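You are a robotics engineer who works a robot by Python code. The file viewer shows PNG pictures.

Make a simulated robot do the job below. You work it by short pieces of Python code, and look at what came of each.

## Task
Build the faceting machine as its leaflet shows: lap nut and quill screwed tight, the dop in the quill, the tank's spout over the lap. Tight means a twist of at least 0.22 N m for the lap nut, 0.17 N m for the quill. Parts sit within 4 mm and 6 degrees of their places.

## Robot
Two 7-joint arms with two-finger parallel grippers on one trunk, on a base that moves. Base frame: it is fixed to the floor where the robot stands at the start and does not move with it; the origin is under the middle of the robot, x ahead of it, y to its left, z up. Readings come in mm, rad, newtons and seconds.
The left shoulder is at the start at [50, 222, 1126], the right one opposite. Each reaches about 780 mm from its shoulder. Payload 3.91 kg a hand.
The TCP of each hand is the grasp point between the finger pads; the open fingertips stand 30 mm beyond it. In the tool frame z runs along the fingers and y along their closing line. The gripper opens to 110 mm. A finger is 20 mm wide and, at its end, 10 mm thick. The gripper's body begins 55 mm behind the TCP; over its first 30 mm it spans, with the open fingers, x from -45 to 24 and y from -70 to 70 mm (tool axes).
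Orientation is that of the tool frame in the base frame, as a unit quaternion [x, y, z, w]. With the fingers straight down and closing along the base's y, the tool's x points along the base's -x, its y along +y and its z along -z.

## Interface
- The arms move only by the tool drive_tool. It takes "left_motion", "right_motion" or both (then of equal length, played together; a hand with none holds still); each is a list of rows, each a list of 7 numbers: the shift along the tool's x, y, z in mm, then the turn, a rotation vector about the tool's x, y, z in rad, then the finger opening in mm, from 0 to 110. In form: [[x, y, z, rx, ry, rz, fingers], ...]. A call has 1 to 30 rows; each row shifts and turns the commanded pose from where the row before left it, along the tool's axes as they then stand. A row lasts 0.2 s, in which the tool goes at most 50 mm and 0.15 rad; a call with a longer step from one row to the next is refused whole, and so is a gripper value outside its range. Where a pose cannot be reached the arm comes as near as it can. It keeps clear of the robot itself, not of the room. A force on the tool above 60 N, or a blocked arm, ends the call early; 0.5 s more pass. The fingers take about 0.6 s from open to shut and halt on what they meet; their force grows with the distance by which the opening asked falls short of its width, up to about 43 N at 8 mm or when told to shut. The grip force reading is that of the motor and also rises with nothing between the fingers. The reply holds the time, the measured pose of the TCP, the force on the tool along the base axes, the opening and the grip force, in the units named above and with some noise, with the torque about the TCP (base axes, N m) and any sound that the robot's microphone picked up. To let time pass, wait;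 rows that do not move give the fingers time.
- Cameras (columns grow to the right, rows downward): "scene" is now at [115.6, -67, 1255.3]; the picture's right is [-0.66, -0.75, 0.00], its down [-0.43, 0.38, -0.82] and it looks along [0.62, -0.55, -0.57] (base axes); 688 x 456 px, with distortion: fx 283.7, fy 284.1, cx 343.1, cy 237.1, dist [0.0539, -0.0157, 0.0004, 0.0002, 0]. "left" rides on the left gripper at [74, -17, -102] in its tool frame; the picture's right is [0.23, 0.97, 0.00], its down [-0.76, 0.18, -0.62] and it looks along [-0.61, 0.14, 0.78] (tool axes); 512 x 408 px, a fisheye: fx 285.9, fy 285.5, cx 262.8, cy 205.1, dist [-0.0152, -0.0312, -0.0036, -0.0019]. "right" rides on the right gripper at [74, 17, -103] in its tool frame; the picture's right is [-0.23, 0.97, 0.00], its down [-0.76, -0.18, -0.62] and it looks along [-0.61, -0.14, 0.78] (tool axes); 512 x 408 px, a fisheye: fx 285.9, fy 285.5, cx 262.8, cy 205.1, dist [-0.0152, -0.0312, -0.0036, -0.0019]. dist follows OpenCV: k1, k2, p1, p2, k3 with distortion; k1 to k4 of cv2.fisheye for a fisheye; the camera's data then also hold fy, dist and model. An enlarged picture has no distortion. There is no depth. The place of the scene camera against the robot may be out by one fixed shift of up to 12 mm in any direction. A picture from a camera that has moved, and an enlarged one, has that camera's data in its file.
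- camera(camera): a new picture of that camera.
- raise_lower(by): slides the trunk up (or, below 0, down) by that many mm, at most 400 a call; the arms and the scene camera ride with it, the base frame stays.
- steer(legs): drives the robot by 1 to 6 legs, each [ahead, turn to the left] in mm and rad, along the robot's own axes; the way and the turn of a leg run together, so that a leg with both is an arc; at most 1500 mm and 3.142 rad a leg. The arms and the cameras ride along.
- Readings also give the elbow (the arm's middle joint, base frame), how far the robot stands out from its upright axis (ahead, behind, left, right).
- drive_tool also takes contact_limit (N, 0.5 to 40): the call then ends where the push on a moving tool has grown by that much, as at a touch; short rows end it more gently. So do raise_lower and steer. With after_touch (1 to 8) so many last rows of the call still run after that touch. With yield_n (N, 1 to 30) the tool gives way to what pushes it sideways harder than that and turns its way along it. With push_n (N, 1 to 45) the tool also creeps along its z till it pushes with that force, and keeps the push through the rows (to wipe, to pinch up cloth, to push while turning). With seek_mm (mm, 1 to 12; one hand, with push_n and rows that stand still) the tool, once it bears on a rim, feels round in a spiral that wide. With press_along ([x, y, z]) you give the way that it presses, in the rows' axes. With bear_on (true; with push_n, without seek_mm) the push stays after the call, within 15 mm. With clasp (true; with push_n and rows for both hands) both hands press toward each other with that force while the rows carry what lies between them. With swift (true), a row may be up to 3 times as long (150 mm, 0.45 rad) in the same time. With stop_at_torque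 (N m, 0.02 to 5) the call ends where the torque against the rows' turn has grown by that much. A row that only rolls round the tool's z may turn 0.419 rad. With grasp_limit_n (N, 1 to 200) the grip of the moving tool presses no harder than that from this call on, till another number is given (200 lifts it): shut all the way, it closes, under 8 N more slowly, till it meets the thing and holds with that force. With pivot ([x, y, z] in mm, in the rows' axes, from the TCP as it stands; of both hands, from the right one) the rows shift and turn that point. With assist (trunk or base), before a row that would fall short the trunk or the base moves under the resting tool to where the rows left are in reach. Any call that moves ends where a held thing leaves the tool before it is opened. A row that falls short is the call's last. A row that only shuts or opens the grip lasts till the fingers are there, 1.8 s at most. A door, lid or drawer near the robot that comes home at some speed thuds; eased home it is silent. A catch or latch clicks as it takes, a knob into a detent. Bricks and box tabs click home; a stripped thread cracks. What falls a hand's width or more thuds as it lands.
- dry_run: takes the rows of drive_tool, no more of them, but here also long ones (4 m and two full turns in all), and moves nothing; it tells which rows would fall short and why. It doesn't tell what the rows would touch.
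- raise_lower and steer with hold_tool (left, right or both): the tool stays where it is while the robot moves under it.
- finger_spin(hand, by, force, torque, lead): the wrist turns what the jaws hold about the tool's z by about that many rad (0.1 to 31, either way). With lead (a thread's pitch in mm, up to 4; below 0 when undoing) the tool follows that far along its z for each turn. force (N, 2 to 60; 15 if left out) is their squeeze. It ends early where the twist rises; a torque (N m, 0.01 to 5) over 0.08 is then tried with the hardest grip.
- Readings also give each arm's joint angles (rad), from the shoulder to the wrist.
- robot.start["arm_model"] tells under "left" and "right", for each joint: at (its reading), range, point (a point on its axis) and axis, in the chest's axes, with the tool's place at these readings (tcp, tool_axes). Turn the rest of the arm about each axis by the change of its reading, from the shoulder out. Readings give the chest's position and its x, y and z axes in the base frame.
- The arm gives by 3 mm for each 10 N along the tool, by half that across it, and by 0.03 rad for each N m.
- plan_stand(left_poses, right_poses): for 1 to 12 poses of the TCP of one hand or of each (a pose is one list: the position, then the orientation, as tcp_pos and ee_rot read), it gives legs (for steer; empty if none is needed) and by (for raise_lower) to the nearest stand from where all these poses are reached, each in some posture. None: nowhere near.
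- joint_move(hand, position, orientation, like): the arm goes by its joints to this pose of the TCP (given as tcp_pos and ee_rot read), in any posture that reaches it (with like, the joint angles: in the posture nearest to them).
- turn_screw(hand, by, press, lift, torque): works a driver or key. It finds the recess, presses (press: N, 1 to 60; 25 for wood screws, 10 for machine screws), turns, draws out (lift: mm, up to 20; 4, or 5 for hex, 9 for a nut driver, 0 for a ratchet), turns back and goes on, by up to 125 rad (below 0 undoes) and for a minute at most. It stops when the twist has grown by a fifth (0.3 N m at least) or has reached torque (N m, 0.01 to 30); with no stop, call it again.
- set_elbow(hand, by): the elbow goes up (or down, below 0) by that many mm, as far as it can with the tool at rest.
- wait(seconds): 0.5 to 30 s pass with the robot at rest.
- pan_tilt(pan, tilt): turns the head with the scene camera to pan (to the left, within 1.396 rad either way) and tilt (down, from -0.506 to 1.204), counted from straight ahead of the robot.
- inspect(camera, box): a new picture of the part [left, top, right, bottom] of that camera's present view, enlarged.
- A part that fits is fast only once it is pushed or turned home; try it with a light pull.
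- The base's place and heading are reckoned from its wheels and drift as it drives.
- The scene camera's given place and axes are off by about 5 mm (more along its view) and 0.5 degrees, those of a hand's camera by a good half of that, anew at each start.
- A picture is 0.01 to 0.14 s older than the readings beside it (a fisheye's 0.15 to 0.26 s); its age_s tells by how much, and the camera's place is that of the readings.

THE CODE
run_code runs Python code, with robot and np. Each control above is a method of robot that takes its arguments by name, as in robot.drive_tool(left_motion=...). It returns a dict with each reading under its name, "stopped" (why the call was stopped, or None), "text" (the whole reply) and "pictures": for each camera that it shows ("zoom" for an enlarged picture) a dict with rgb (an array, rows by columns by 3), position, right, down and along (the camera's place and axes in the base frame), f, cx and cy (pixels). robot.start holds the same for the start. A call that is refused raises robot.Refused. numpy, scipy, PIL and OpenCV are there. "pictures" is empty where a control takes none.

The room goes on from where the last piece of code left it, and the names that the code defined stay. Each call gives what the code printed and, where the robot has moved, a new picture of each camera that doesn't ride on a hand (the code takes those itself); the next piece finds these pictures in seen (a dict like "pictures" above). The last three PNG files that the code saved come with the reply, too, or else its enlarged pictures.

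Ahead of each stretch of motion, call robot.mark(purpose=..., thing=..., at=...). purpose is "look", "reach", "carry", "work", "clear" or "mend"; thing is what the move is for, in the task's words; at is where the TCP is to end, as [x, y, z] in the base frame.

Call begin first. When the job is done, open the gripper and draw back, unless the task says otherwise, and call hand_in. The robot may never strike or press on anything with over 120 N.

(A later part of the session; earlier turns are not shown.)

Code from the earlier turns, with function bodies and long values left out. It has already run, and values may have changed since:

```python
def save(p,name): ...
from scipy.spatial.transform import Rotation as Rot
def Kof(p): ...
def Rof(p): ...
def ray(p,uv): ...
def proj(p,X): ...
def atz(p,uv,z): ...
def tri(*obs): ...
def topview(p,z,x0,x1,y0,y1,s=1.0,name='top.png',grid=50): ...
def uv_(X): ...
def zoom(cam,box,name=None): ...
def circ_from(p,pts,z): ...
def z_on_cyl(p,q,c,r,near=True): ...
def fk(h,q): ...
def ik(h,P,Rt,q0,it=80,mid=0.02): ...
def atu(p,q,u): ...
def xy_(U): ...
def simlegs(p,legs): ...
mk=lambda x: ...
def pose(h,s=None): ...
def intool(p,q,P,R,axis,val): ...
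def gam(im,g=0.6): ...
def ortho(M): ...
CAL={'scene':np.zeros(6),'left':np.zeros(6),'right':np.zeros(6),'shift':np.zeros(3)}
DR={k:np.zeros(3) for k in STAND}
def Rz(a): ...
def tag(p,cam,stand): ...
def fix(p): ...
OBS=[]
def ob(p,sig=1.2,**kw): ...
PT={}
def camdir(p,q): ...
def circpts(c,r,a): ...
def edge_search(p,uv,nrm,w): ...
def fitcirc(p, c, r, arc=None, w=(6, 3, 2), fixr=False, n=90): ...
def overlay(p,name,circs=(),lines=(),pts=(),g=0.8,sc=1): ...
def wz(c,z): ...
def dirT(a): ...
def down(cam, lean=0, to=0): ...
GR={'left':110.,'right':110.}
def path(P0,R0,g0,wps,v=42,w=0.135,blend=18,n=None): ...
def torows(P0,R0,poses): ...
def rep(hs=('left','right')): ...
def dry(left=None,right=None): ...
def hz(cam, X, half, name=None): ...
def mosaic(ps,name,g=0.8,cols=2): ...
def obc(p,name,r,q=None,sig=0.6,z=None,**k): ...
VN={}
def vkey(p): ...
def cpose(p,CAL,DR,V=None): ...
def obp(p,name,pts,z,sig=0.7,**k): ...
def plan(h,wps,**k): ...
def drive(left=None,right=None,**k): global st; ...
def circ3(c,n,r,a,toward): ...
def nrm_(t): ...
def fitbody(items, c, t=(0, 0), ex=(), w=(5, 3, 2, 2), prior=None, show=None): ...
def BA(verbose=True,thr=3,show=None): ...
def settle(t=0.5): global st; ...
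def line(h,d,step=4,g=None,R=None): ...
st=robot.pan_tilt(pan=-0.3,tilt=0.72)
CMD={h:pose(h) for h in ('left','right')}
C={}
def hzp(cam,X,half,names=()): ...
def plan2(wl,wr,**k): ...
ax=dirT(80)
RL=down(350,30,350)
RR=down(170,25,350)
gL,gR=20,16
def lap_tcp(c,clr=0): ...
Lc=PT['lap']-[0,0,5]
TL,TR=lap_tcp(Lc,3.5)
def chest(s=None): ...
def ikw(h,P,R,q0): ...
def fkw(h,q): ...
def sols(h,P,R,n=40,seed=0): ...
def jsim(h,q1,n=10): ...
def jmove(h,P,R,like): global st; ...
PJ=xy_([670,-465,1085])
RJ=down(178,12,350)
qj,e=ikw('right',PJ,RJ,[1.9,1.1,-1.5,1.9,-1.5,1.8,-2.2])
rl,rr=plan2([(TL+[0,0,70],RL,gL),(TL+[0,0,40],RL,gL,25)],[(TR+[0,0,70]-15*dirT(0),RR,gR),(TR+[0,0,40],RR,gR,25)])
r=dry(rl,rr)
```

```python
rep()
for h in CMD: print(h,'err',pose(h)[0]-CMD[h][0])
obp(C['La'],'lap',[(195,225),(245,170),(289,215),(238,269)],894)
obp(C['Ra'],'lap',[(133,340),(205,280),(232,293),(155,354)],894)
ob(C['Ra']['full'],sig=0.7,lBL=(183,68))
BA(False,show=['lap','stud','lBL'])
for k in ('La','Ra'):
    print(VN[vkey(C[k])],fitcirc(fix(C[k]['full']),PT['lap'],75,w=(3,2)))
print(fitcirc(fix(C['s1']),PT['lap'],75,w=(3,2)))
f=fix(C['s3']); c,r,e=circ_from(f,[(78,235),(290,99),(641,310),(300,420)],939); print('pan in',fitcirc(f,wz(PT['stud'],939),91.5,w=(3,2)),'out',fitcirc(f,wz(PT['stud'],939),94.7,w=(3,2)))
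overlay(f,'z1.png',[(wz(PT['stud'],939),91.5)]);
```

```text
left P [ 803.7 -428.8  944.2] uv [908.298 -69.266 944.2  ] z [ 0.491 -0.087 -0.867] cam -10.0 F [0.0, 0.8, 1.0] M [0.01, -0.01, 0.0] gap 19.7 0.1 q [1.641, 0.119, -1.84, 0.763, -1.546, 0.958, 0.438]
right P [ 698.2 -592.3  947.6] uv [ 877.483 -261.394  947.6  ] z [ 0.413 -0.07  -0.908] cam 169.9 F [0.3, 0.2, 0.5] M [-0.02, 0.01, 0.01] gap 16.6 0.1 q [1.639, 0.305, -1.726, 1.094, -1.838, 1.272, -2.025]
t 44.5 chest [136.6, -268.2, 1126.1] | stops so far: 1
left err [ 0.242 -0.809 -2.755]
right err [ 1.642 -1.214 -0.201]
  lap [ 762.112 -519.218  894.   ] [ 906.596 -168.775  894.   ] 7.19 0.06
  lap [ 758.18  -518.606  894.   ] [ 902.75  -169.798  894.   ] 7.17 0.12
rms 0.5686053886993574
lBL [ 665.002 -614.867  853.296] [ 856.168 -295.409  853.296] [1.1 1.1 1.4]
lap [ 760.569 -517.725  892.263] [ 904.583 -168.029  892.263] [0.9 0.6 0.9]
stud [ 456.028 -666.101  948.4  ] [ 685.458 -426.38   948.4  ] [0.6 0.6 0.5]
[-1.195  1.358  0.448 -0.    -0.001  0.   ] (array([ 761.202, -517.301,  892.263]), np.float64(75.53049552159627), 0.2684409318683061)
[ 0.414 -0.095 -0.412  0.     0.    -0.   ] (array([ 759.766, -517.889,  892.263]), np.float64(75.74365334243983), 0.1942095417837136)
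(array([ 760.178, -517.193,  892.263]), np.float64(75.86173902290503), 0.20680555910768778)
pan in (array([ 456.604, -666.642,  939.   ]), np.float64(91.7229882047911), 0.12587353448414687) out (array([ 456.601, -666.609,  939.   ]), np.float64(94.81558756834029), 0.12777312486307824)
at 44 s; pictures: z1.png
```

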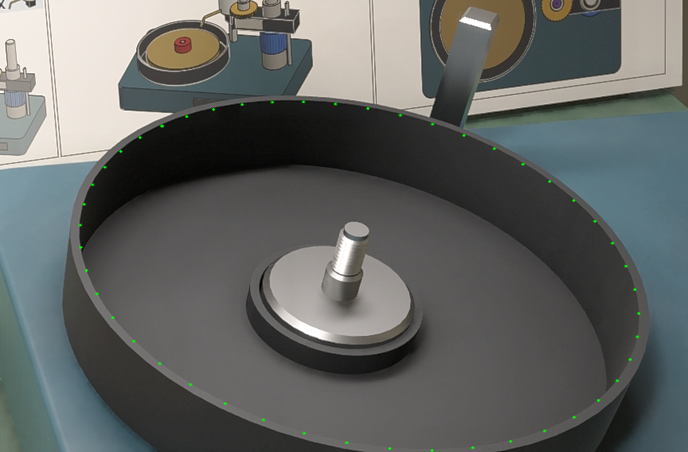

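```python
def raw(p):
    o,R=cpose(p,CAL,DR,{}); q=dict(p); q['position']=o; q['right'],q['down'],q['along']=R.T; return q
def sync(h):
    CMD[h]=pose(h)
cL=fitcirc(raw(C['La']['full']),wz(PT['lap'],892),75.8,w=(4,2))[0]; cR=fitcirc(raw(C['Ra']['full']),wz(PT['lap'],892),75.8,w=(4,2))[0]; print(uv_(cL),uv_(cR))
cL=(cL*2+wz(PT['lap'],892))/3
def lap_tcp(c,clr=0): return c+ax*(86+gL/2+clr)-21*RL[:,2], c-ax*(86+gR/2+clr)-21*RR[:,2]
TL=lap_tcp(cL-[0,0,5],2.5)[0]; TR=lap_tcp(cR-[0,0,5],2.5)[1]
sync('left');sync('right')
rl,rr=plan2([(TL+[0,0,26],RL,gL,14),(TL,RL,gL,14)],[(TR+[0,0,26],RR,gR,14),(TR,RR,gR,14)])
robot.mark(purpose='reach',thing='lap',at=list(TR))
drive(rl,rr); settle(); rep()
C['Lc']=hz('left',TL+21*RL[:,2]-20*ax,45); C['Rc']=hz('right',TR+21*RR[:,2]+18*ax,45); C['sc']=hz('scene',PT['lap'],62,'z2.png')
mosaic([C['Lc'],C['Rc']],'z1.png')
```

```text
[ 906.187 -168.829  892.   ] [ 904.282 -169.061  892.   ]
err [-0.982  0.586  2.413] [-0.001  0.001 -0.002]
err [-1.925  0.286  0.968] [-0.002 -0.005  0.   ]
left P [ 806.3 -430.3  907.6] uv [911.282 -69.594 907.6  ] z [ 0.491 -0.089 -0.866] cam -10.1 F [0.0, -0.9, -0.2] M [0.02, 0.01, -0.02] gap 19.7 0.1 q [1.564, 0.084, -1.85, 0.693, -1.562, 0.901, 0.414]
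right P [ 697.  -593.6  907. ] uv [ 876.907 -263.067  907.   ] z [ 0.421 -0.073 -0.904] cam 170.0 F [0.6, 0.5, -0.8] M [-0.01, 0.0, -0.02] gap 16.6 0.0 q [1.573, 0.302, -1.758, 1.087, -1.888, 1.201, -1.993]
t 45.8 chest [136.6, -268.2, 1126.2] | stops so far: 1
left P [ 806.3 -430.3  908.1] uv [911.282 -69.594 908.1  ] z [ 0.491 -0.089 -0.866] cam -10.1 F [0.7, 0.5, 0.5] M [0.01, 0.02, 0.04] gap 19.7 0.0 q [1.566, 0.084, -1.85, 0.693, -1.562, 0.901, 0.415]
right P [ 696.9 -593.4  907.1] uv [ 876.735 -262.924  907.1  ] z [ 0.42  -0.073 -0.905] cam 170.0 F [0.5, 0.1, -0.3] M [0.0, -0.03, -0.01] gap 16.6 0.1 q [1.573, 0.302, -1.758, 1.087, -1.888, 1.201, -1.993]
t 46.3 chest [136.6, -268.2, 1126.1] | stops so far: 1
at 46 s; pictures: scene, z2.png, z1.png
```

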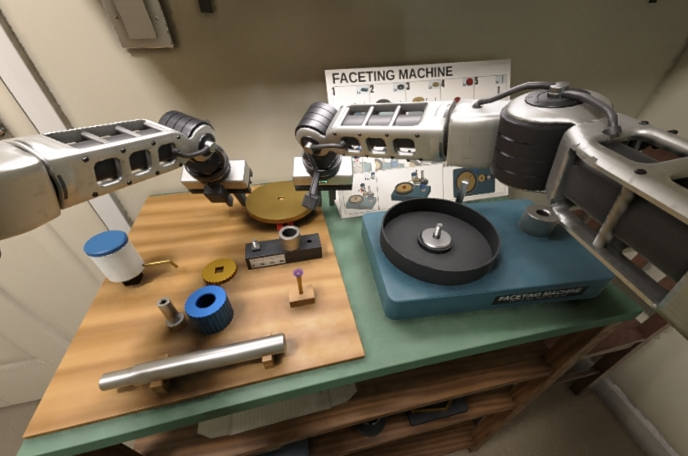

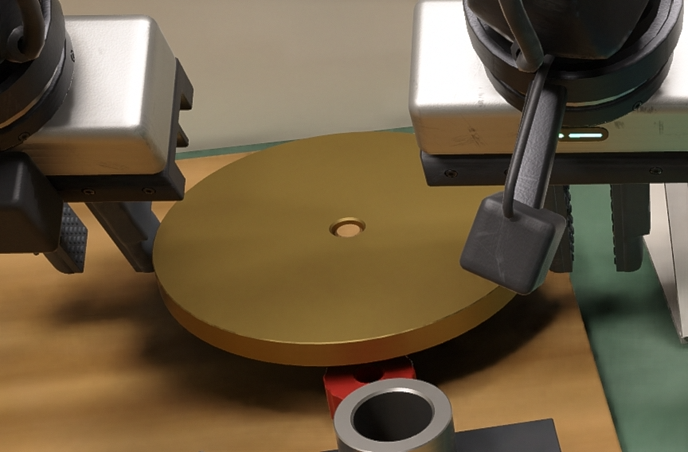

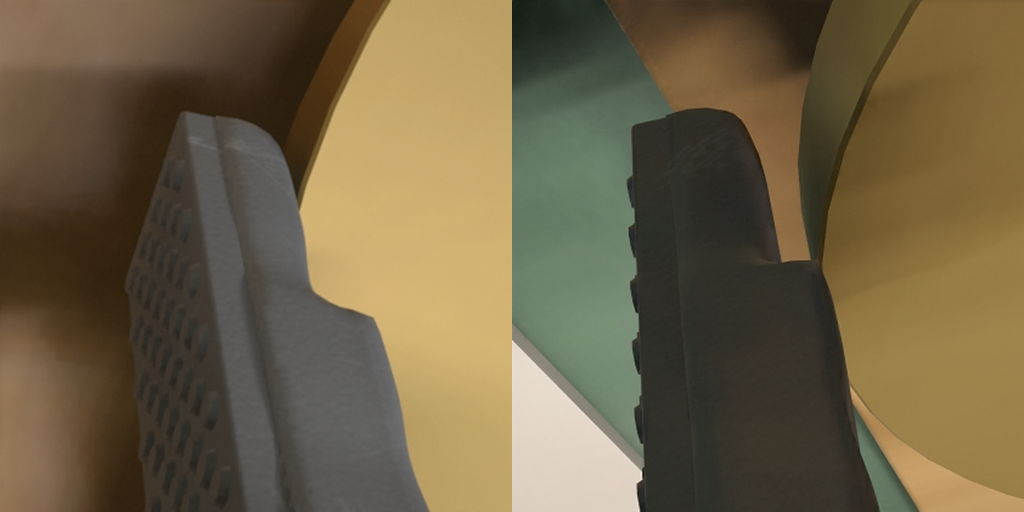

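```python
cL=fitcirc(raw(C['Lc']['full']),wz(PT['lap'],892),75.8,w=(5,3,2)); cR=fitcirc(raw(C['Rc']['full']),wz(PT['lap'],892),75.8,w=(5,3,2)); print(uv_(cL[0]),cL[1:],uv_(cR[0]),cR[1:])
sync('left');sync('right')
cm=(cL[0]+cR[0]+2*wz(PT['lap'],892))/4
TL=lap_tcp((cL[0]+cm)/2-[0,0,5],0.5)[0]; TR=lap_tcp((cR[0]+cm)/2-[0,0,5],0.5)[1]
print(uv_(TL-CMD['left'][0]),uv_(TR-CMD['right'][0]))
assert max(np.linalg.norm(TL-CMD['left'][0]),np.linalg.norm(TR-CMD['right'][0]))<6
robot.mark(purpose='reach',thing='lap',at=list(TR))
drive(line('left',TL-CMD['left'][0],10),line('right',TR-CMD['right'][0],10))
still=lambda h,n:[[0,0,0,0,0,0,GR[h]] for _ in range(n)]
drive(still('left',5),still('right',5),push_n=20,clasp=True); settle(); rep()
C['Ld']=hz('left',TL+21*RL[:,2]-20*ax,45); C['Rd']=hz('right',TR+21*RR[:,2]+18*ax,45); C['sd']=hz('scene',PT['lap'],62,'z2.png')
mosaic([C['Ld'],C['Rd']],'z1.png')
```

```text
[ 906.555 -168.045  892.   ] (np.float64(76.4843396301435), 0.25295089307379254) [ 904.893 -166.387  892.   ] (np.float64(76.04824046233766), 0.23414148650202)
[ 0.989 -1.383 -2.913] [ 3.139  4.396 -1.068]
err [-0.649 -0.236 -1.887] [ 0.001  0.002 -0.   ]
err [-0.542  0.138 -0.632] [ 0.    -0.    -0.002]
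left P [ 806.  -432.2  903.3] uv [911.771 -71.454 903.3  ] z [ 0.49  -0.09  -0.867] cam -10.1 F [-0.4, 0.5, 0.1] M [-0.02, 0.0, 0.02] gap 19.7 0.1 q [1.557, 0.075, -1.848, 0.677, -1.56, 0.897, 0.408]
right P [ 701.  -590.5  905.4] uv [ 879.322 -258.619  905.4  ] z [ 0.419 -0.074 -0.905] cam 169.9 F [-0.6, -0.2, 0.6] M [0.02, -0.02, -0.02] gap 16.5 0.0 q [1.567, 0.281, -1.756, 1.054, -1.885, 1.199, -2.002]
t 46.8 chest [136.6, -268.2, 1126.2] | stops so far: 1
left P [ 806.2 -433.   904. ] uv [912.276 -72.106 904.   ] z [ 0.493 -0.061 -0.868] cam -9.4 F [8.8, 15.9, 0.5] M [0.27, -0.13, 0.27] gap 17.5 0.1 q [1.562, 0.058, -1.864, 0.668, -1.581, 0.908, 0.449]
right P [ 704.4 -587.8  906.2] uv [ 881.349 -254.78   906.2  ] z [ 0.416 -0.101 -0.904] cam 169.7 F [-14.3, -16.5, 2.0] M [-0.27, 0.23, -0.04] gap 13.6 0.1 q [1.566, 0.243, -1.759, 1.004, -1.883, 1.218, -2.011]
t 48.3 chest [136.1, -267.7, 1124.9] | stops so far: 1
left P [ 806.2 -433.1  903.9] uv [912.317 -72.198 903.9  ] z [ 0.493 -0.061 -0.868] cam -9.4 F [8.8, 14.8, -0.3] M [0.24, -0.12, 0.25] gap 17.5 0.1 q [1.562, 0.058, -1.864, 0.668, -1.583, 0.908, 0.449]
right P [ 704.5 -587.8  906.3] uv [ 881.44 -254.74  906.3 ] z [ 0.416 -0.101 -0.904] cam 169.7 F [-14.8, -15.2, 3.3] M [-0.22, 0.22, -0.02] gap 13.6 0.1 q [1.566, 0.243, -1.759, 1.004, -1.883, 1.218, -2.011]
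t 48.8 chest [136.2, -267.7, 1124.9] | stops so far: 1
at 49 s; pictures: scene, z2.png, z1.png
```

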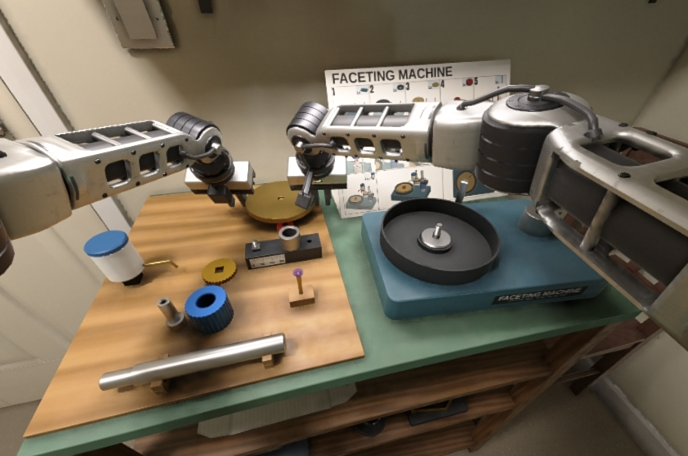

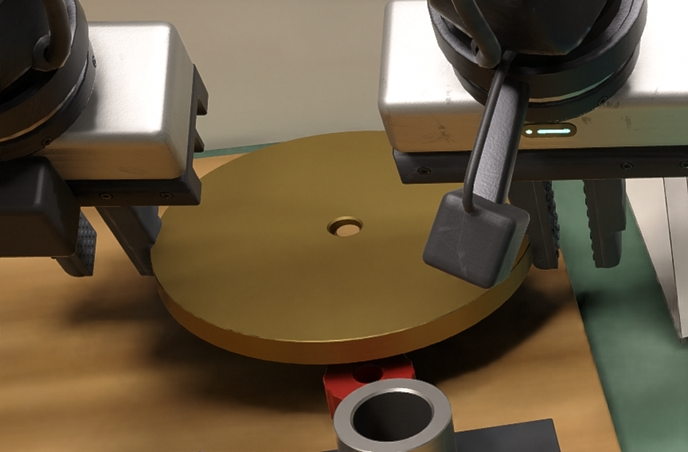

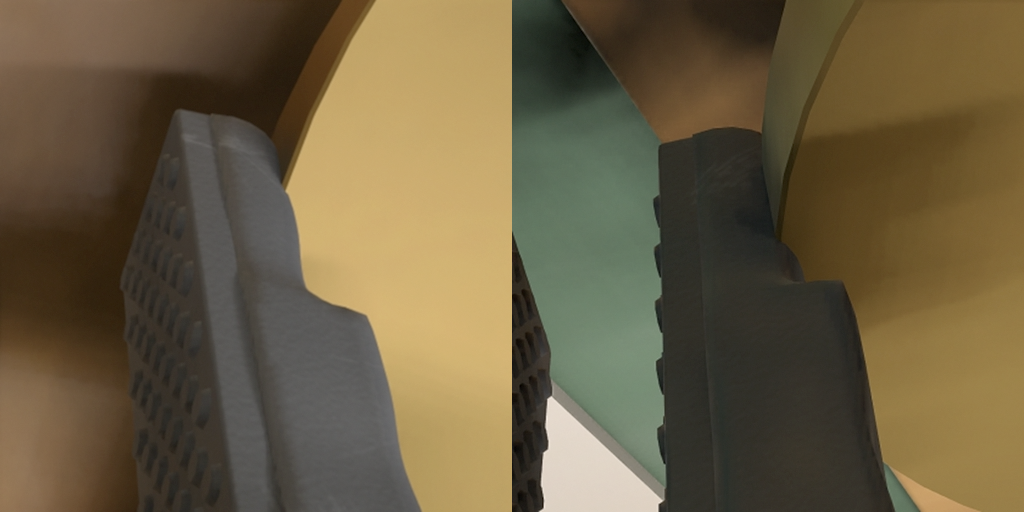

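```python
def both(d,step,**k):
    for h,R in (('left',RL),('right',RR)): CMD[h]=(pose(h)[0],R)
    return drive(line('left',d,step),line('right',d,step),**k)
robot.mark(purpose='carry',thing='lap',at=list(lap_tcp(wz(PT['stud'],926.5))[1]))
both([0,0,20],3.4,push_n=20,clasp=True); settle(); rep()
C['se']=hz('scene',PT['lap']+[0,0,20],62,'z2.png')
C['Le']=hz('left',PT['lap']+[0,0,20],43); C['Re']=hz('right',PT['lap']+[0,0,20],43)
mosaic([C['Le']['full'],C['Re']['full']],'z1.png')
```

```text
left P [ 808.  -432.4  922. ] uv [913.683 -70.833 922.   ] z [ 0.494 -0.055 -0.867] cam -9.4 F [12.2, 16.6, -1.6] M [0.3, -0.2, 0.3] gap 17.6 0.0 q [1.595, 0.063, -1.855, 0.681, -1.576, 0.941, 0.449]
right P [ 705.9 -587.4  920.9] uv [ 882.561 -253.81   920.9  ] z [ 0.413 -0.106 -0.905] cam 169.7 F [-12.9, -16.2, -2.9] M [-0.3, 0.23, -0.09] gap 13.7 0.1 q [1.593, 0.241, -1.749, 1.007, -1.868, 1.25, -2.019]
t 50.3 chest [136.8, -268.9, 1126.7] | stops so far: 1
left P [ 808.1 -432.5  922. ] uv [913.815 -70.884 922.   ] z [ 0.494 -0.055 -0.867] cam -9.4 F [12.3, 15.9, -2.4] M [0.33, -0.2, 0.29] gap 17.6 0.0 q [1.595, 0.063, -1.855, 0.681, -1.576, 0.941, 0.449]
right P [ 706.  -587.4  920.8] uv [ 882.653 -253.77   920.8  ] z [ 0.413 -0.106 -0.905] cam 169.7 F [-11.9, -16.9, -2.8] M [-0.32, 0.22, -0.1] gap 13.7 0.0 q [1.593, 0.241, -1.749, 1.007, -1.868, 1.25, -2.019]
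t 50.8 chest [136.9, -269.0, 1126.7] | stops so far: 1
at 51 s; pictures: scene, z2.png, z1.png
```

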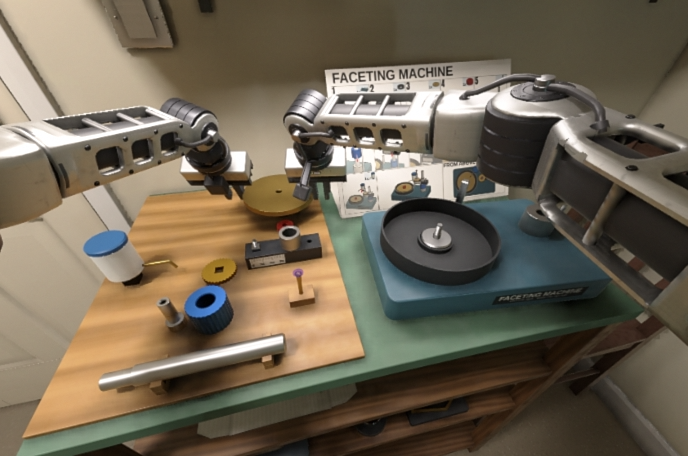

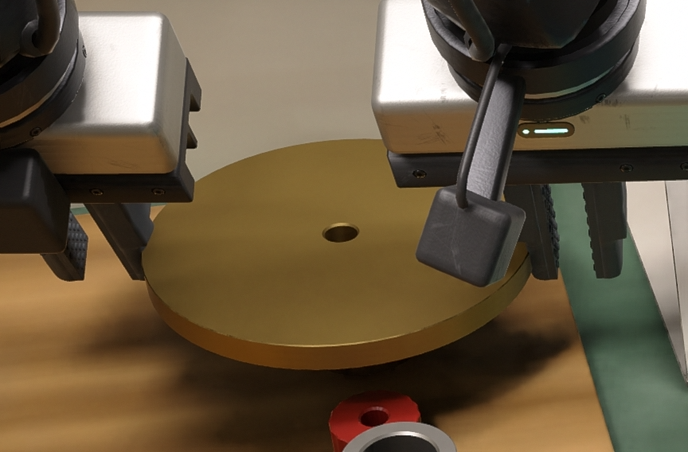

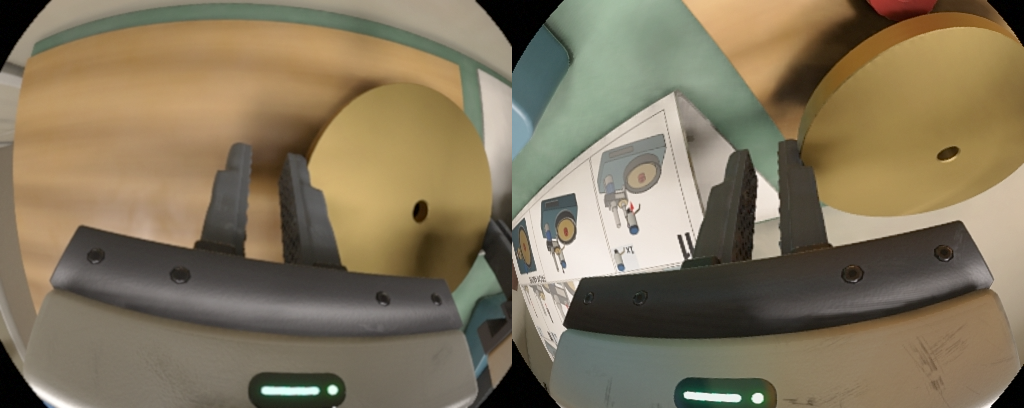

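```python
def lapfit(s,L,Rr,c0,t=(0,0),show=None):
    return fitbody([(fix(s),(0,75.8),[(-80,70),(160,250)]),(fix(L['full']),(0,75.8),[(-170,-30)]),(fix(Rr['full']),(0,75.8),[(-20,40),(70,190)])],c0,t,w=(6,4,2,2),show=show)
xl=lapfit(C['se'],C['Le'],C['Re'],PT['lap']+[2,1,16],show='z1.png')
d=wz(PT['stud']-xl[:3],0); print(d)
for h,R in (('left',RL),('right',RR)): CMD[h]=(pose(h)[0],R)
def rel2(ds,dl=0,dr=0,**k):
    return plan2([(CMD['left'][0]+x[0]+dl,None,None,x[1]) for x in ds],[(CMD['right'][0]+x[0]+dr,None,None,x[1]) for x in ds],**k)
dz=974-xl[2]
rl,rr=rel2([(np.array([0,0,25]),12),(d*0.2+[0,0,dz],20),(d*0.9+[0,0,dz],22),(d+[0,0,dz-3],12)])
dry(rl,rr);
```

```text
fit c [ 765.465 -518.542  906.305] uv [ 909.394 -166.808  906.305] tilt uv deg [-0.41  -0.806] ex [] med 0.2720124607542019
[-309.437 -147.559    0.   ]
DRY 22 every row is in reach
at 51 s; pictures: scene, z1.png
```

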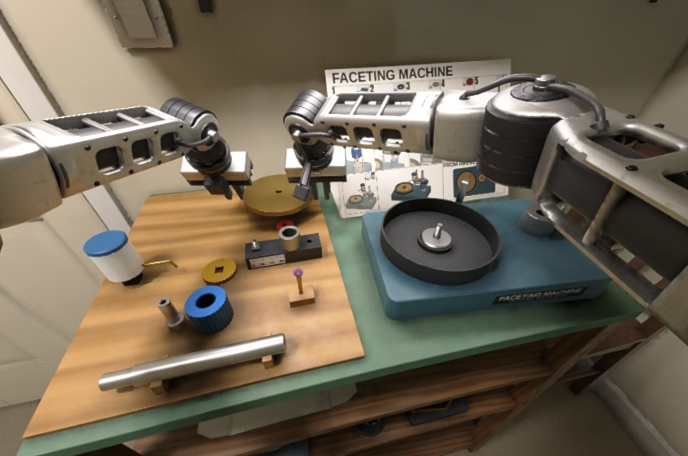

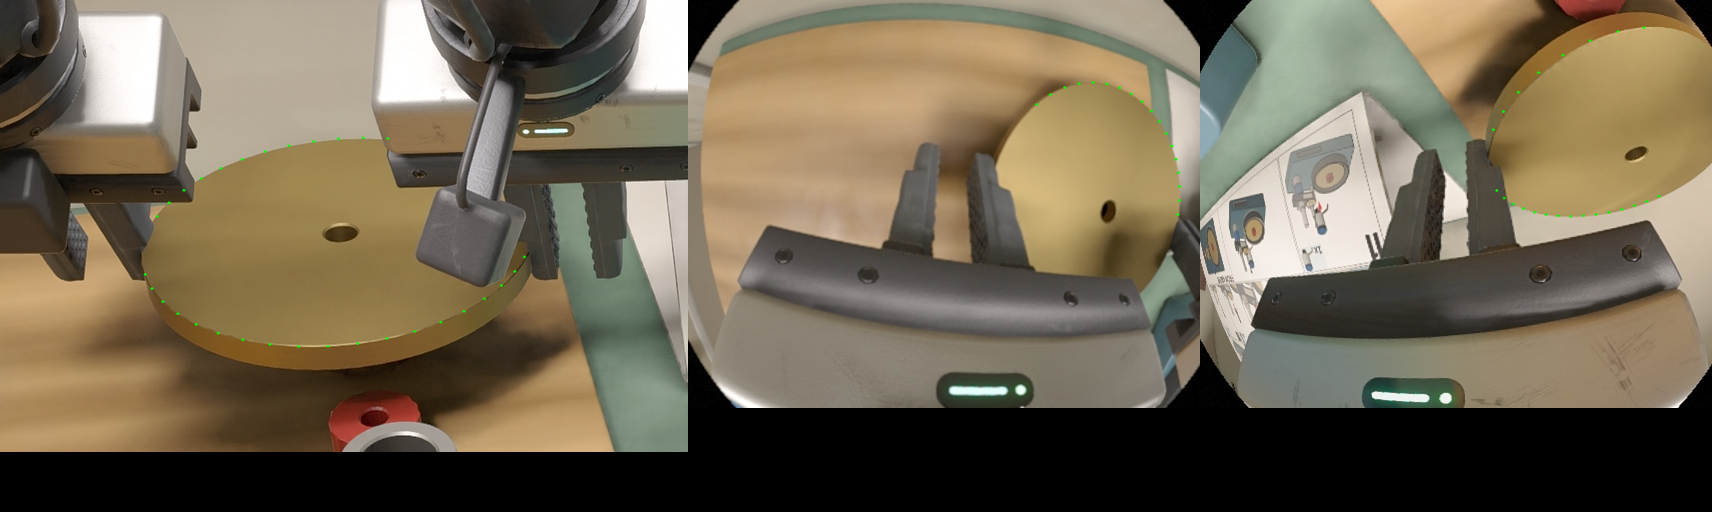

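```python
robot.mark(purpose='carry',thing='lap',at=list(lap_tcp(wz(PT['stud'],926.5))[1]))
drive(rl,rr,push_n=23,clasp=True); settle(); rep()
X=wz(PT['stud'],970)
C['sf']=hz('scene',X,72); C['Lf']=hz('left',X,43); C['Rf']=hz('right',X,43)
c0=xl[:3]+(pose('left')[0]+pose('right')[0]-pose('left',C['se']['st'])[0]-pose('right',C['se']['st'])[0])/2
xl2=lapfit(C['sf'],C['Lf'],C['Rf'],c0,xl[3:5],show='z1.png'); print(uv_(c0),uv_(PT['stud']))
```

```text
left P [ 498.  -581.   987.4] uv [ 689.65  -331.584  987.4  ] z [ 0.492 -0.065 -0.868] cam -9.6 F [7.0, 9.1, -2.1] M [0.31, -0.12, 0.18] gap 18.5 0.1 q [1.897, -0.279, -1.819, 1.325, -1.707, 1.232, 1.421]
right P [ 394.  -735.7  988.4] uv [ 656.668 -515.051  988.4  ] z [ 0.414 -0.091 -0.906] cam 169.8 F [-8.0, -10.3, -2.5] M [-0.27, 0.17, -0.06] gap 14.5 0.0 q [1.808, 1.485, -1.684, 2.236, -1.859, 1.44, -2.114]
t 55.6 chest [136.7, -269.1, 1126.7] | stops so far: 1
left P [ 497.8 -581.1  987.5] uv [ 689.507 -331.756  987.5  ] z [ 0.492 -0.065 -0.868] cam -9.6 F [7.3, 9.8, -2.5] M [0.28, -0.12, 0.19] gap 18.5 0.1 q [1.899, -0.279, -1.817, 1.325, -1.707, 1.232, 1.421]
right P [ 393.8 -735.7  988.2] uv [ 656.485 -515.132  988.2  ] z [ 0.412 -0.091 -0.907] cam 170.0 F [-7.0, -9.2, -2.8] M [-0.24, 0.18, -0.06] gap 14.5 0.1 q [1.808, 1.485, -1.684, 2.236, -1.859, 1.442, -2.114]
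t 56.1 chest [136.6, -269.1, 1126.7] | stops so far: 1
fit c [ 456.313 -668.387  970.057] uv [ 686.638 -428.358  970.057] tilt uv deg [ 0.502 -0.298] ex [] med 0.3031116482842002
[ 684.157 -427.925  972.755] [ 685.458 -426.38   948.4  ]
at 56 s; pictures: scene, z1.png
```

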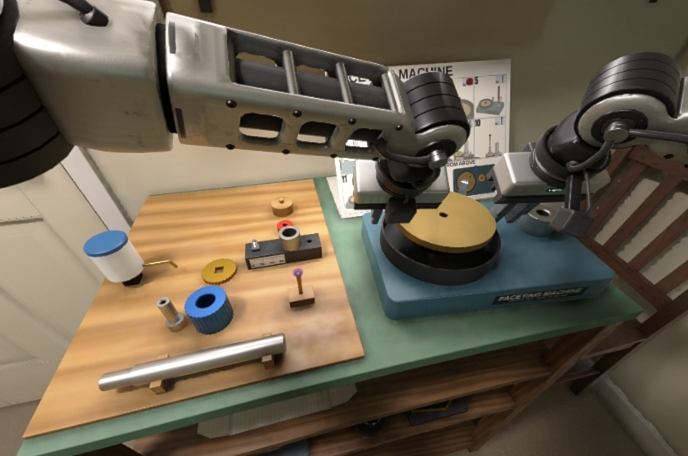

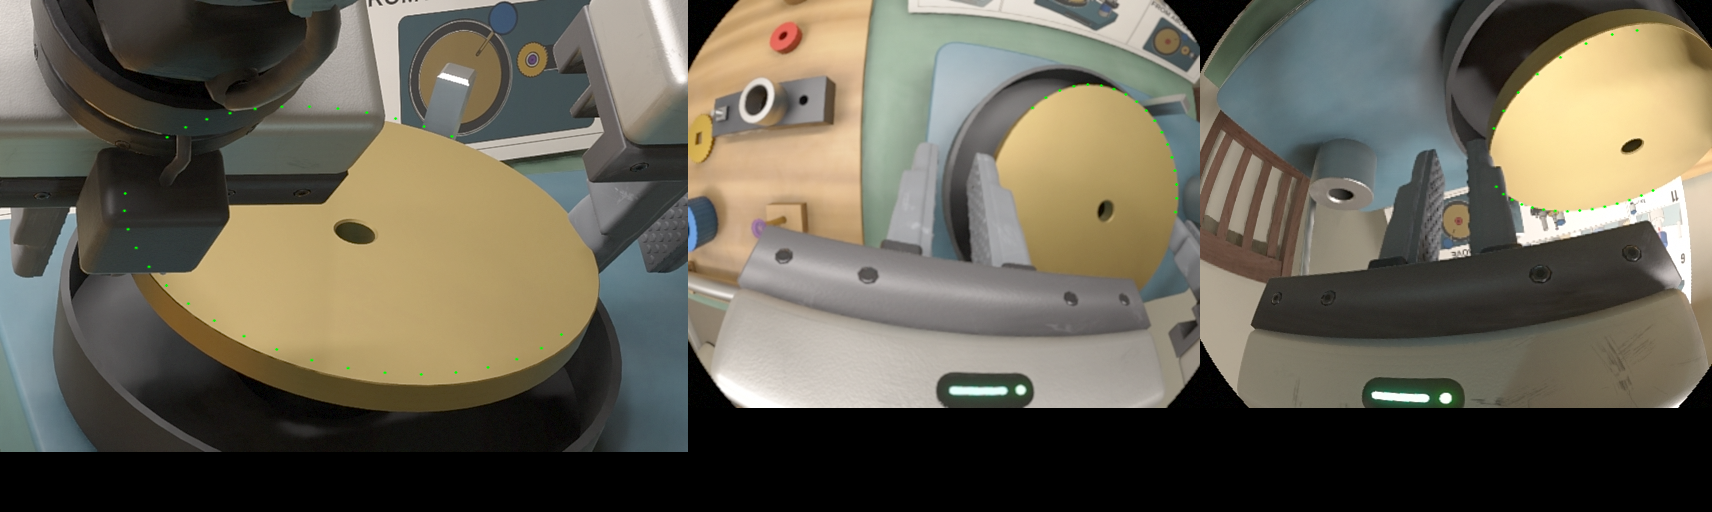

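```python
ob(C['sf'],post=(455.5,71))
obp(C['sf'],'lapB',[(333,226),(350,218.5),(376,236),(360,244)],968)
for k,q in (('Lf',(417.5,210.5)),('Rf',(432,145.5))):
    f=fix(C[k]); c=atz(fix(C[k]['full']),q,969); c,r,e=fitcirc(f,c,7.2,w=(6,3,2)); print(k,uv_(c),r,e); OBS.append(('lapB',C[k],proj(f,c)[0],1.)); C[k]['ov']=overlay(f,None,[(c,r)])
print(tri(*[(fix(o[1]),o[2]) for o in OBS if o[0]=='lapB']))
for k,arc in (('s3',None),('sf',[(-80,80)])): print(k,uv_(fitcirc(fix(C[k]),wz(PT['stud'],939),91.7,arc=arc,fixr=True,w=(3,2))[0]))
for k,arc in (('Lf',[(-150,-10)]),('Rf',[(0,45)])):
    c,r,e=fitcirc(fix(C[k]['full']),wz(PT['stud'],939),94.8,arc=arc,fixr=True,w=(3,2)); print(k,uv_(c),e)
print('post',uv_(atz(fix(C['sf']),(455.5,71),972.7)),uv_(atz(fix(C['s3']),(480,14),972.7)),uv_(PT['post']))
print('stud s3',uv_(atz(fix(C['s3']),(356,229),948.4)))
mosaic([C['Lf']['ov'],C['Rf']['ov']],'z1.png')
```

```text
lapB [ 454.087 -668.478  968.   ] [ 684.637 -429.336  968.   ] 6.87 0.43
Lf [ 684.873 -429.112  969.   ] 6.758944769401975 0.44694669201278536
Rf [ 686.757 -424.187  969.   ] 6.624917121024371 0.25871669180459467
(array([ 454.153, -665.96 ,  970.561]), [1.6, 1.7, 1.6])
s3 [ 686.187 -426.638  939.   ]
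sf [ 685.169 -427.735  939.   ]
Lf [ 686.066 -428.593  939.   ] 0.18970064382770244
Rf [ 686.867 -427.14   939.   ] 0.1658771433804092
post [ 767.754 -511.982  972.7  ] [ 770.054 -512.262  972.7  ] [ 768.969 -511.121  973.076]
stud s3 [ 685.331 -426.602  948.4  ]
at 56 s; pictures: z1.png
```

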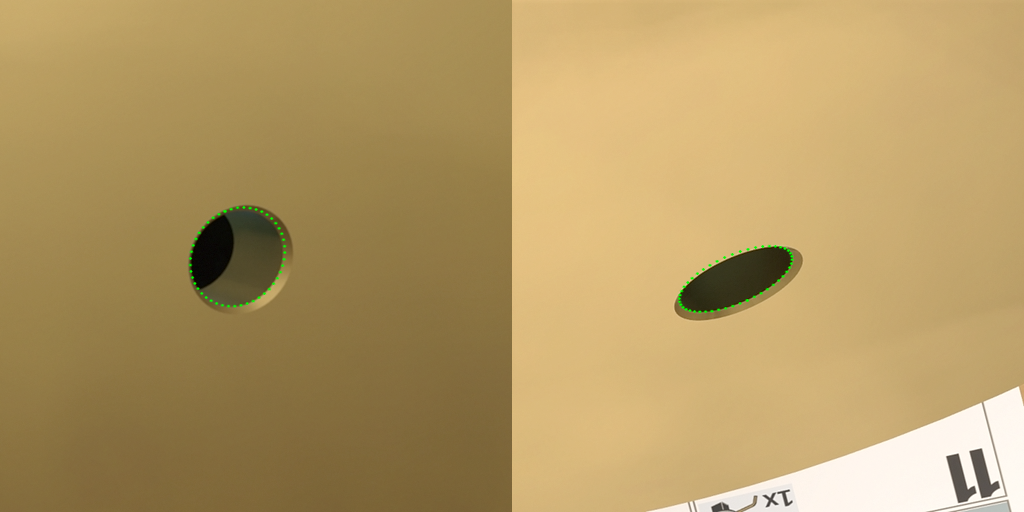

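```python
obp(C['Lf'],'lapB',[(188,270),(245,205),(293,250),(238,314)],969)
obp(C['Rf'],'lapB',[(162,305),(270,245),(291,260),(188,320)],969)
pc=fitcirc(fix(C['s3']),wz(PT['stud'],939),91.7,fixr=True,w=(3,2))[0]
def regview(p,arc,r):
    pp=p if p['cam']=='scene' else p['full']
    c=fitcirc(fix(pp),pc,r,arc=arc,fixr=True,w=(3,2))[0]; f=fix(p); f['position']=f['position']+pc-c; return f
fv={'scene':regview(C['sf'],[(-80,80)],91.7),'left':regview(C['Lf'],[(-150,-10)],94.8),'right':regview(C['Rf'],[(0,45)],94.8)}
X,e=tri(*[(fv[o[1]['cam']],o[2]) for o in OBS if o[0]=='lapB']); print(uv_(X),e)
for o in OBS:
    if o[0]=='lapB': print(o[1]['cam'],uv_(atz(fv[o[1]['cam']],o[2],X[2])-PT['stud']))
xl2=fitbody([(fv['scene'],(0,75.8),[(-70,170)])],X,w=(4,2,2))
OBS[:]=[o for o in OBS if o[0]!='lapB' and o[1] is not C['sf']]
```

```text
lapB [ 453.739 -668.762  969.   ] [ 684.433 -429.737  969.   ] 7.42 0.19
  lapB [ 459.608 -664.685  969.   ] [ 688.166 -423.643  969.   ] 7.55 0.21
[ 683.344 -426.166  970.703] [2.0, 1.5, 1.6]
scene [-4.471 -0.223 22.302]
left [-0.626 -0.071 22.302]
right [-0.836  2.132 22.302]
fit c [ 452.54  -666.334  969.604] uv [ 682.358 -427.997  969.604] tilt uv deg [0.295 0.149] ex [] med 0.12913193883172652
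at 56 s; pictures: none, as the robot has not moved
```

```python
both(xy_([1.3,1.0,-8]),2.1,push_n=23,clasp=True); settle(); rep()
X=wz(PT['stud'],962)
C['sg']=hz('scene',X,72); C['Lg']=hz('left',X,30); C['Rg']=hz('right',X,30)
mosaic([C['Lg'],C['Rg']],'z1.png',g=0.6); save(C['sg'],'z2.png')
```

```text
left P [ 500.5 -582.7  980.2] uv [ 692.623 -332.135  980.2  ] z [ 0.497 -0.051 -0.866] cam -9.6 F [14.1, 18.2, -3.1] M [0.38, -0.25, 0.26] gap 17.3 0.2 q [1.883, -0.297, -1.836, 1.302, -1.716, 1.232, 1.424]
right P [ 395.9 -734.7  981.5] uv [ 658.005 -513.371  981.5  ] z [ 0.409 -0.107 -0.906] cam 169.7 F [-12.7, -17.6, -2.3] M [-0.43, 0.25, -0.12] gap 13.8 0.0 q [1.787, 1.466, -1.696, 2.236, -1.888, 1.435, -2.084]
t 57.4 chest [136.7, -269.1, 1126.7] | stops so far: 1
left P [ 500.6 -582.7  980.1] uv [ 692.714 -332.094  980.1  ] z [ 0.497 -0.051 -0.866] cam -9.6 F [13.4, 18.7, -2.5] M [0.47, -0.25, 0.27] gap 17.3 0.0 q [1.883, -0.297, -1.836, 1.302, -1.716, 1.232, 1.424]
right P [ 395.9 -734.6  981.5] uv [ 657.965 -513.28   981.5  ] z [ 0.409 -0.107 -0.906] cam 169.7 F [-13.1, -17.7, -2.2] M [-0.45, 0.26, -0.12] gap 13.8 0.0 q [1.787, 1.466, -1.696, 2.236, -1.888, 1.435, -2.084]
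t 58.0 chest [136.6, -269.1, 1126.7] | stops so far: 1
at 58 s; pictures: scene, z1.png, z2.png
```

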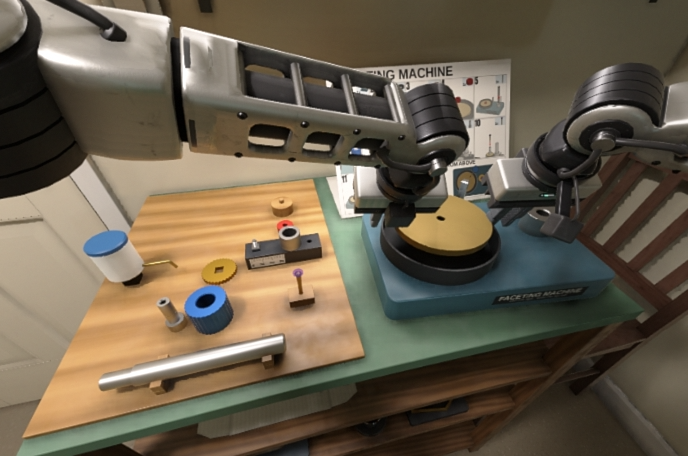

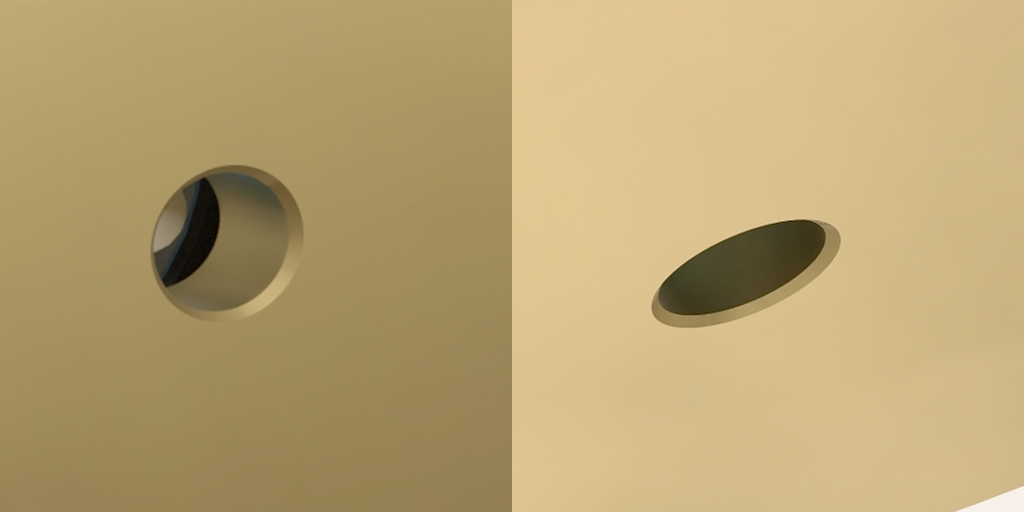

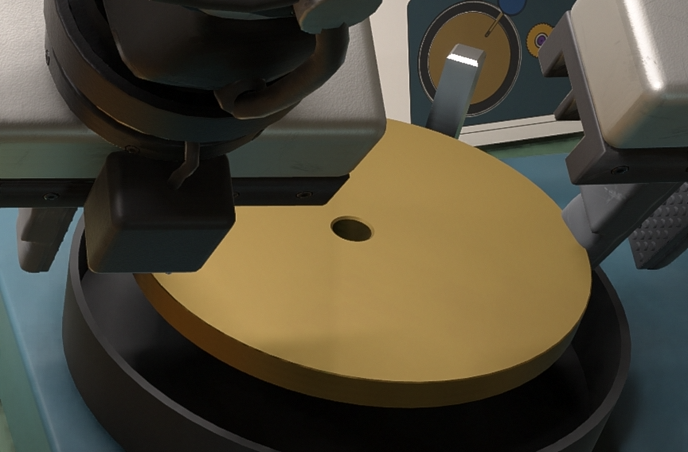

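```python
fl=regview(C['Lg'],[(-150,-10)],94.8); fs=regview(C['sg'],[(-80,80)],91.7)
print(uv_(fl['position']-fix(C['Lg'])['position']),uv_(fs['position']-fix(C['sg'])['position']))
for z in (960,962,964):
    c,r,e=circ_from(fl,[(151,245),(235,165),(304,235),(222,321)],z); c,r,e=fitcirc(fl,c,r,w=(2.5,2)); print('L',z,uv_(c-PT['stud']),r,e)
    c2,r2,e=fitcirc(fs,atz(fs,(353,229),z),75.9,arc=[(-70,170)],w=(4,2,2)); print('S',z,uv_(c2-PT['stud']),r2,e)
    if z==962: overlay(fl,'z1.png',[(PT['stud'],4.1),(PT['flange'],24),(c,r),(c-[0,0,9],6.35)],sc=2,g=0.5)
```

```text
[1.895 0.925 0.   ] [0.944 1.102 0.   ]
L 960 [ 2.013  0.005 11.6  ] 7.458509833434714 0.21215511681420252
S 960 [ 2.732 -0.602 11.6  ] 76.58405329968593 0.23911167784209914
L 962 [ 2.354  1.504 13.6  ] 7.354881595367646 0.2121551119735809
S 962 [ 0.38   1.024 13.6  ] 76.04105011827289 0.2670551752662871
L 964 [ 2.696  3.004 15.6  ] 7.251253356291965 0.21215513133455544
S 964 [-2.031  2.626 15.6  ] 75.47351169195328 0.2342392722165328
at 58 s; pictures: z1.png
```

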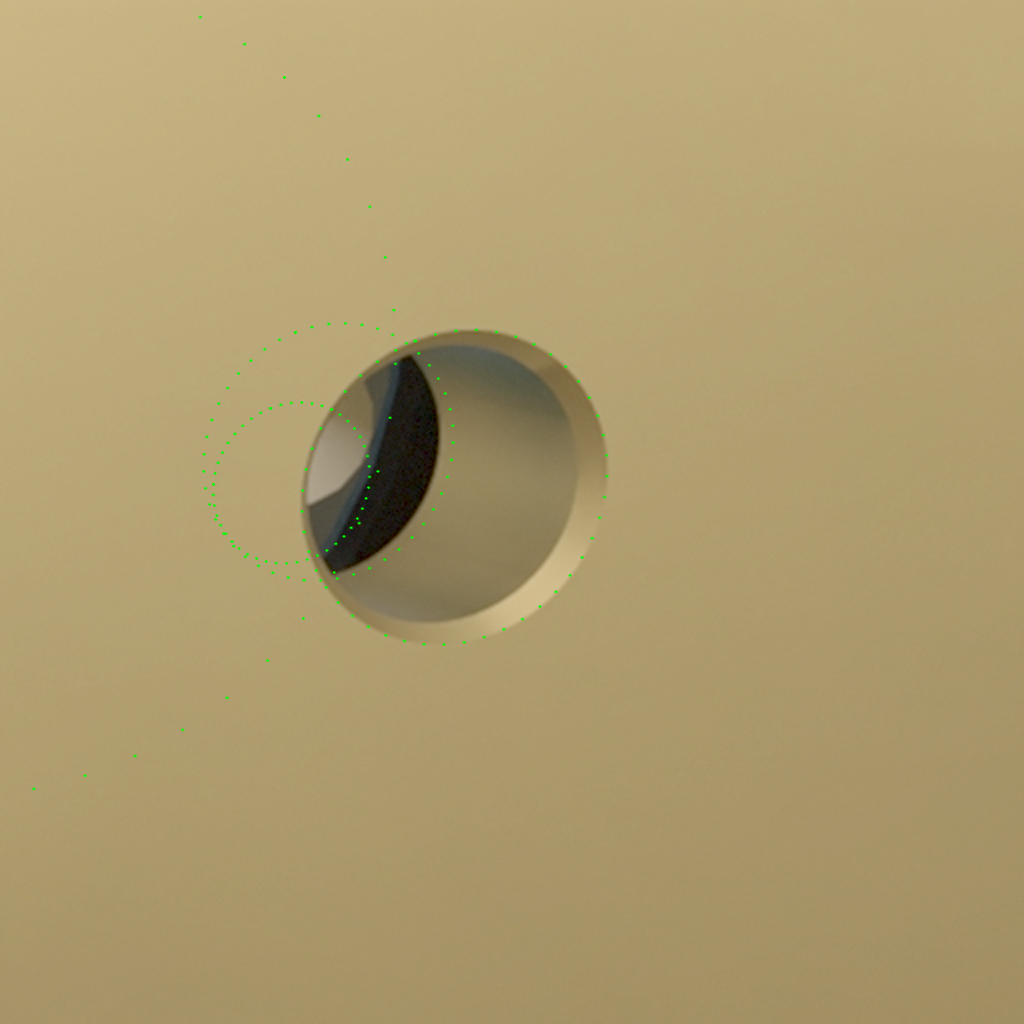

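```python
def both2(segs,**k):
    out={}
    for h,R in (('left',RL),('right',RR)):
        CMD[h]=(pose(h)[0],R); out[h]=sum([line(h,d,s) for d,s in segs],[])
    return drive(out['left'],out['right'],**k)
segs=[(xy_([-0.2,-1.3,-1.5]),1.1),(np.array([0,0,-10.5]),1.8)]
try: both2(segs,push_n=23,clasp=True,contact_limit=8)
except robot.Refused as e:
    print('refused',e); both2(segs,push_n=23,clasp=True)
settle(); rep()
X=wz(PT['stud'],950)
C['sh']=hz('scene',X,72); C['Lh']=hz('left',X,30); C['Rh']=hz('right',X,30)
mosaic([C['Lh'],C['Rh']],'z1.png',g=0.8); save(C['sh'],'z2.png'); mosaic([C['Lh']['full'],C['Rh']['full']],'z3.png',g=0.7)
```

```text
left P [ 500.1 -583.7  968.3] uv [ 692.659 -333.211  968.3  ] z [ 0.497 -0.049 -0.866] cam -9.6 F [13.9, 19.0, -2.5] M [0.5, -0.23, 0.29] gap 17.2 0.1 q [1.864, -0.307, -1.854, 1.3, -1.733, 1.218, 1.44]
right P [ 396.  -735.6  969.2] uv [ 658.459 -514.155  969.2  ] z [ 0.407 -0.107 -0.907] cam 169.7 F [-13.8, -17.9, -2.5] M [-0.44, 0.35, -0.1] gap 13.7 0.0 q [1.758, 1.473, -1.712, 2.236, -1.92, 1.403, -2.075]
t 60.0 chest [136.7, -269.1, 1126.7] | stops so far: 1
left P [ 500.1 -583.7  968.1] uv [ 692.659 -333.211  968.1  ] z [ 0.497 -0.049 -0.866] cam -9.6 F [13.9, 18.0, -1.7] M [0.46, -0.27, 0.32] gap 17.2 0.1 q [1.864, -0.307, -1.854, 1.299, -1.733, 1.218, 1.44]
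right P [ 396.  -735.5  969. ] uv [ 658.419 -514.064  969.   ] z [ 0.407 -0.107 -0.907] cam 169.7 F [-13.7, -18.2, -3.2] M [-0.41, 0.33, -0.11] gap 13.7 0.0 q [1.758, 1.471, -1.712, 2.236, -1.92, 1.403, -2.075]
t 60.5 chest [136.6, -269.1, 1126.7] | stops so far: 1
at 61 s; pictures: scene, z1.png, z2.png, z3.png
```

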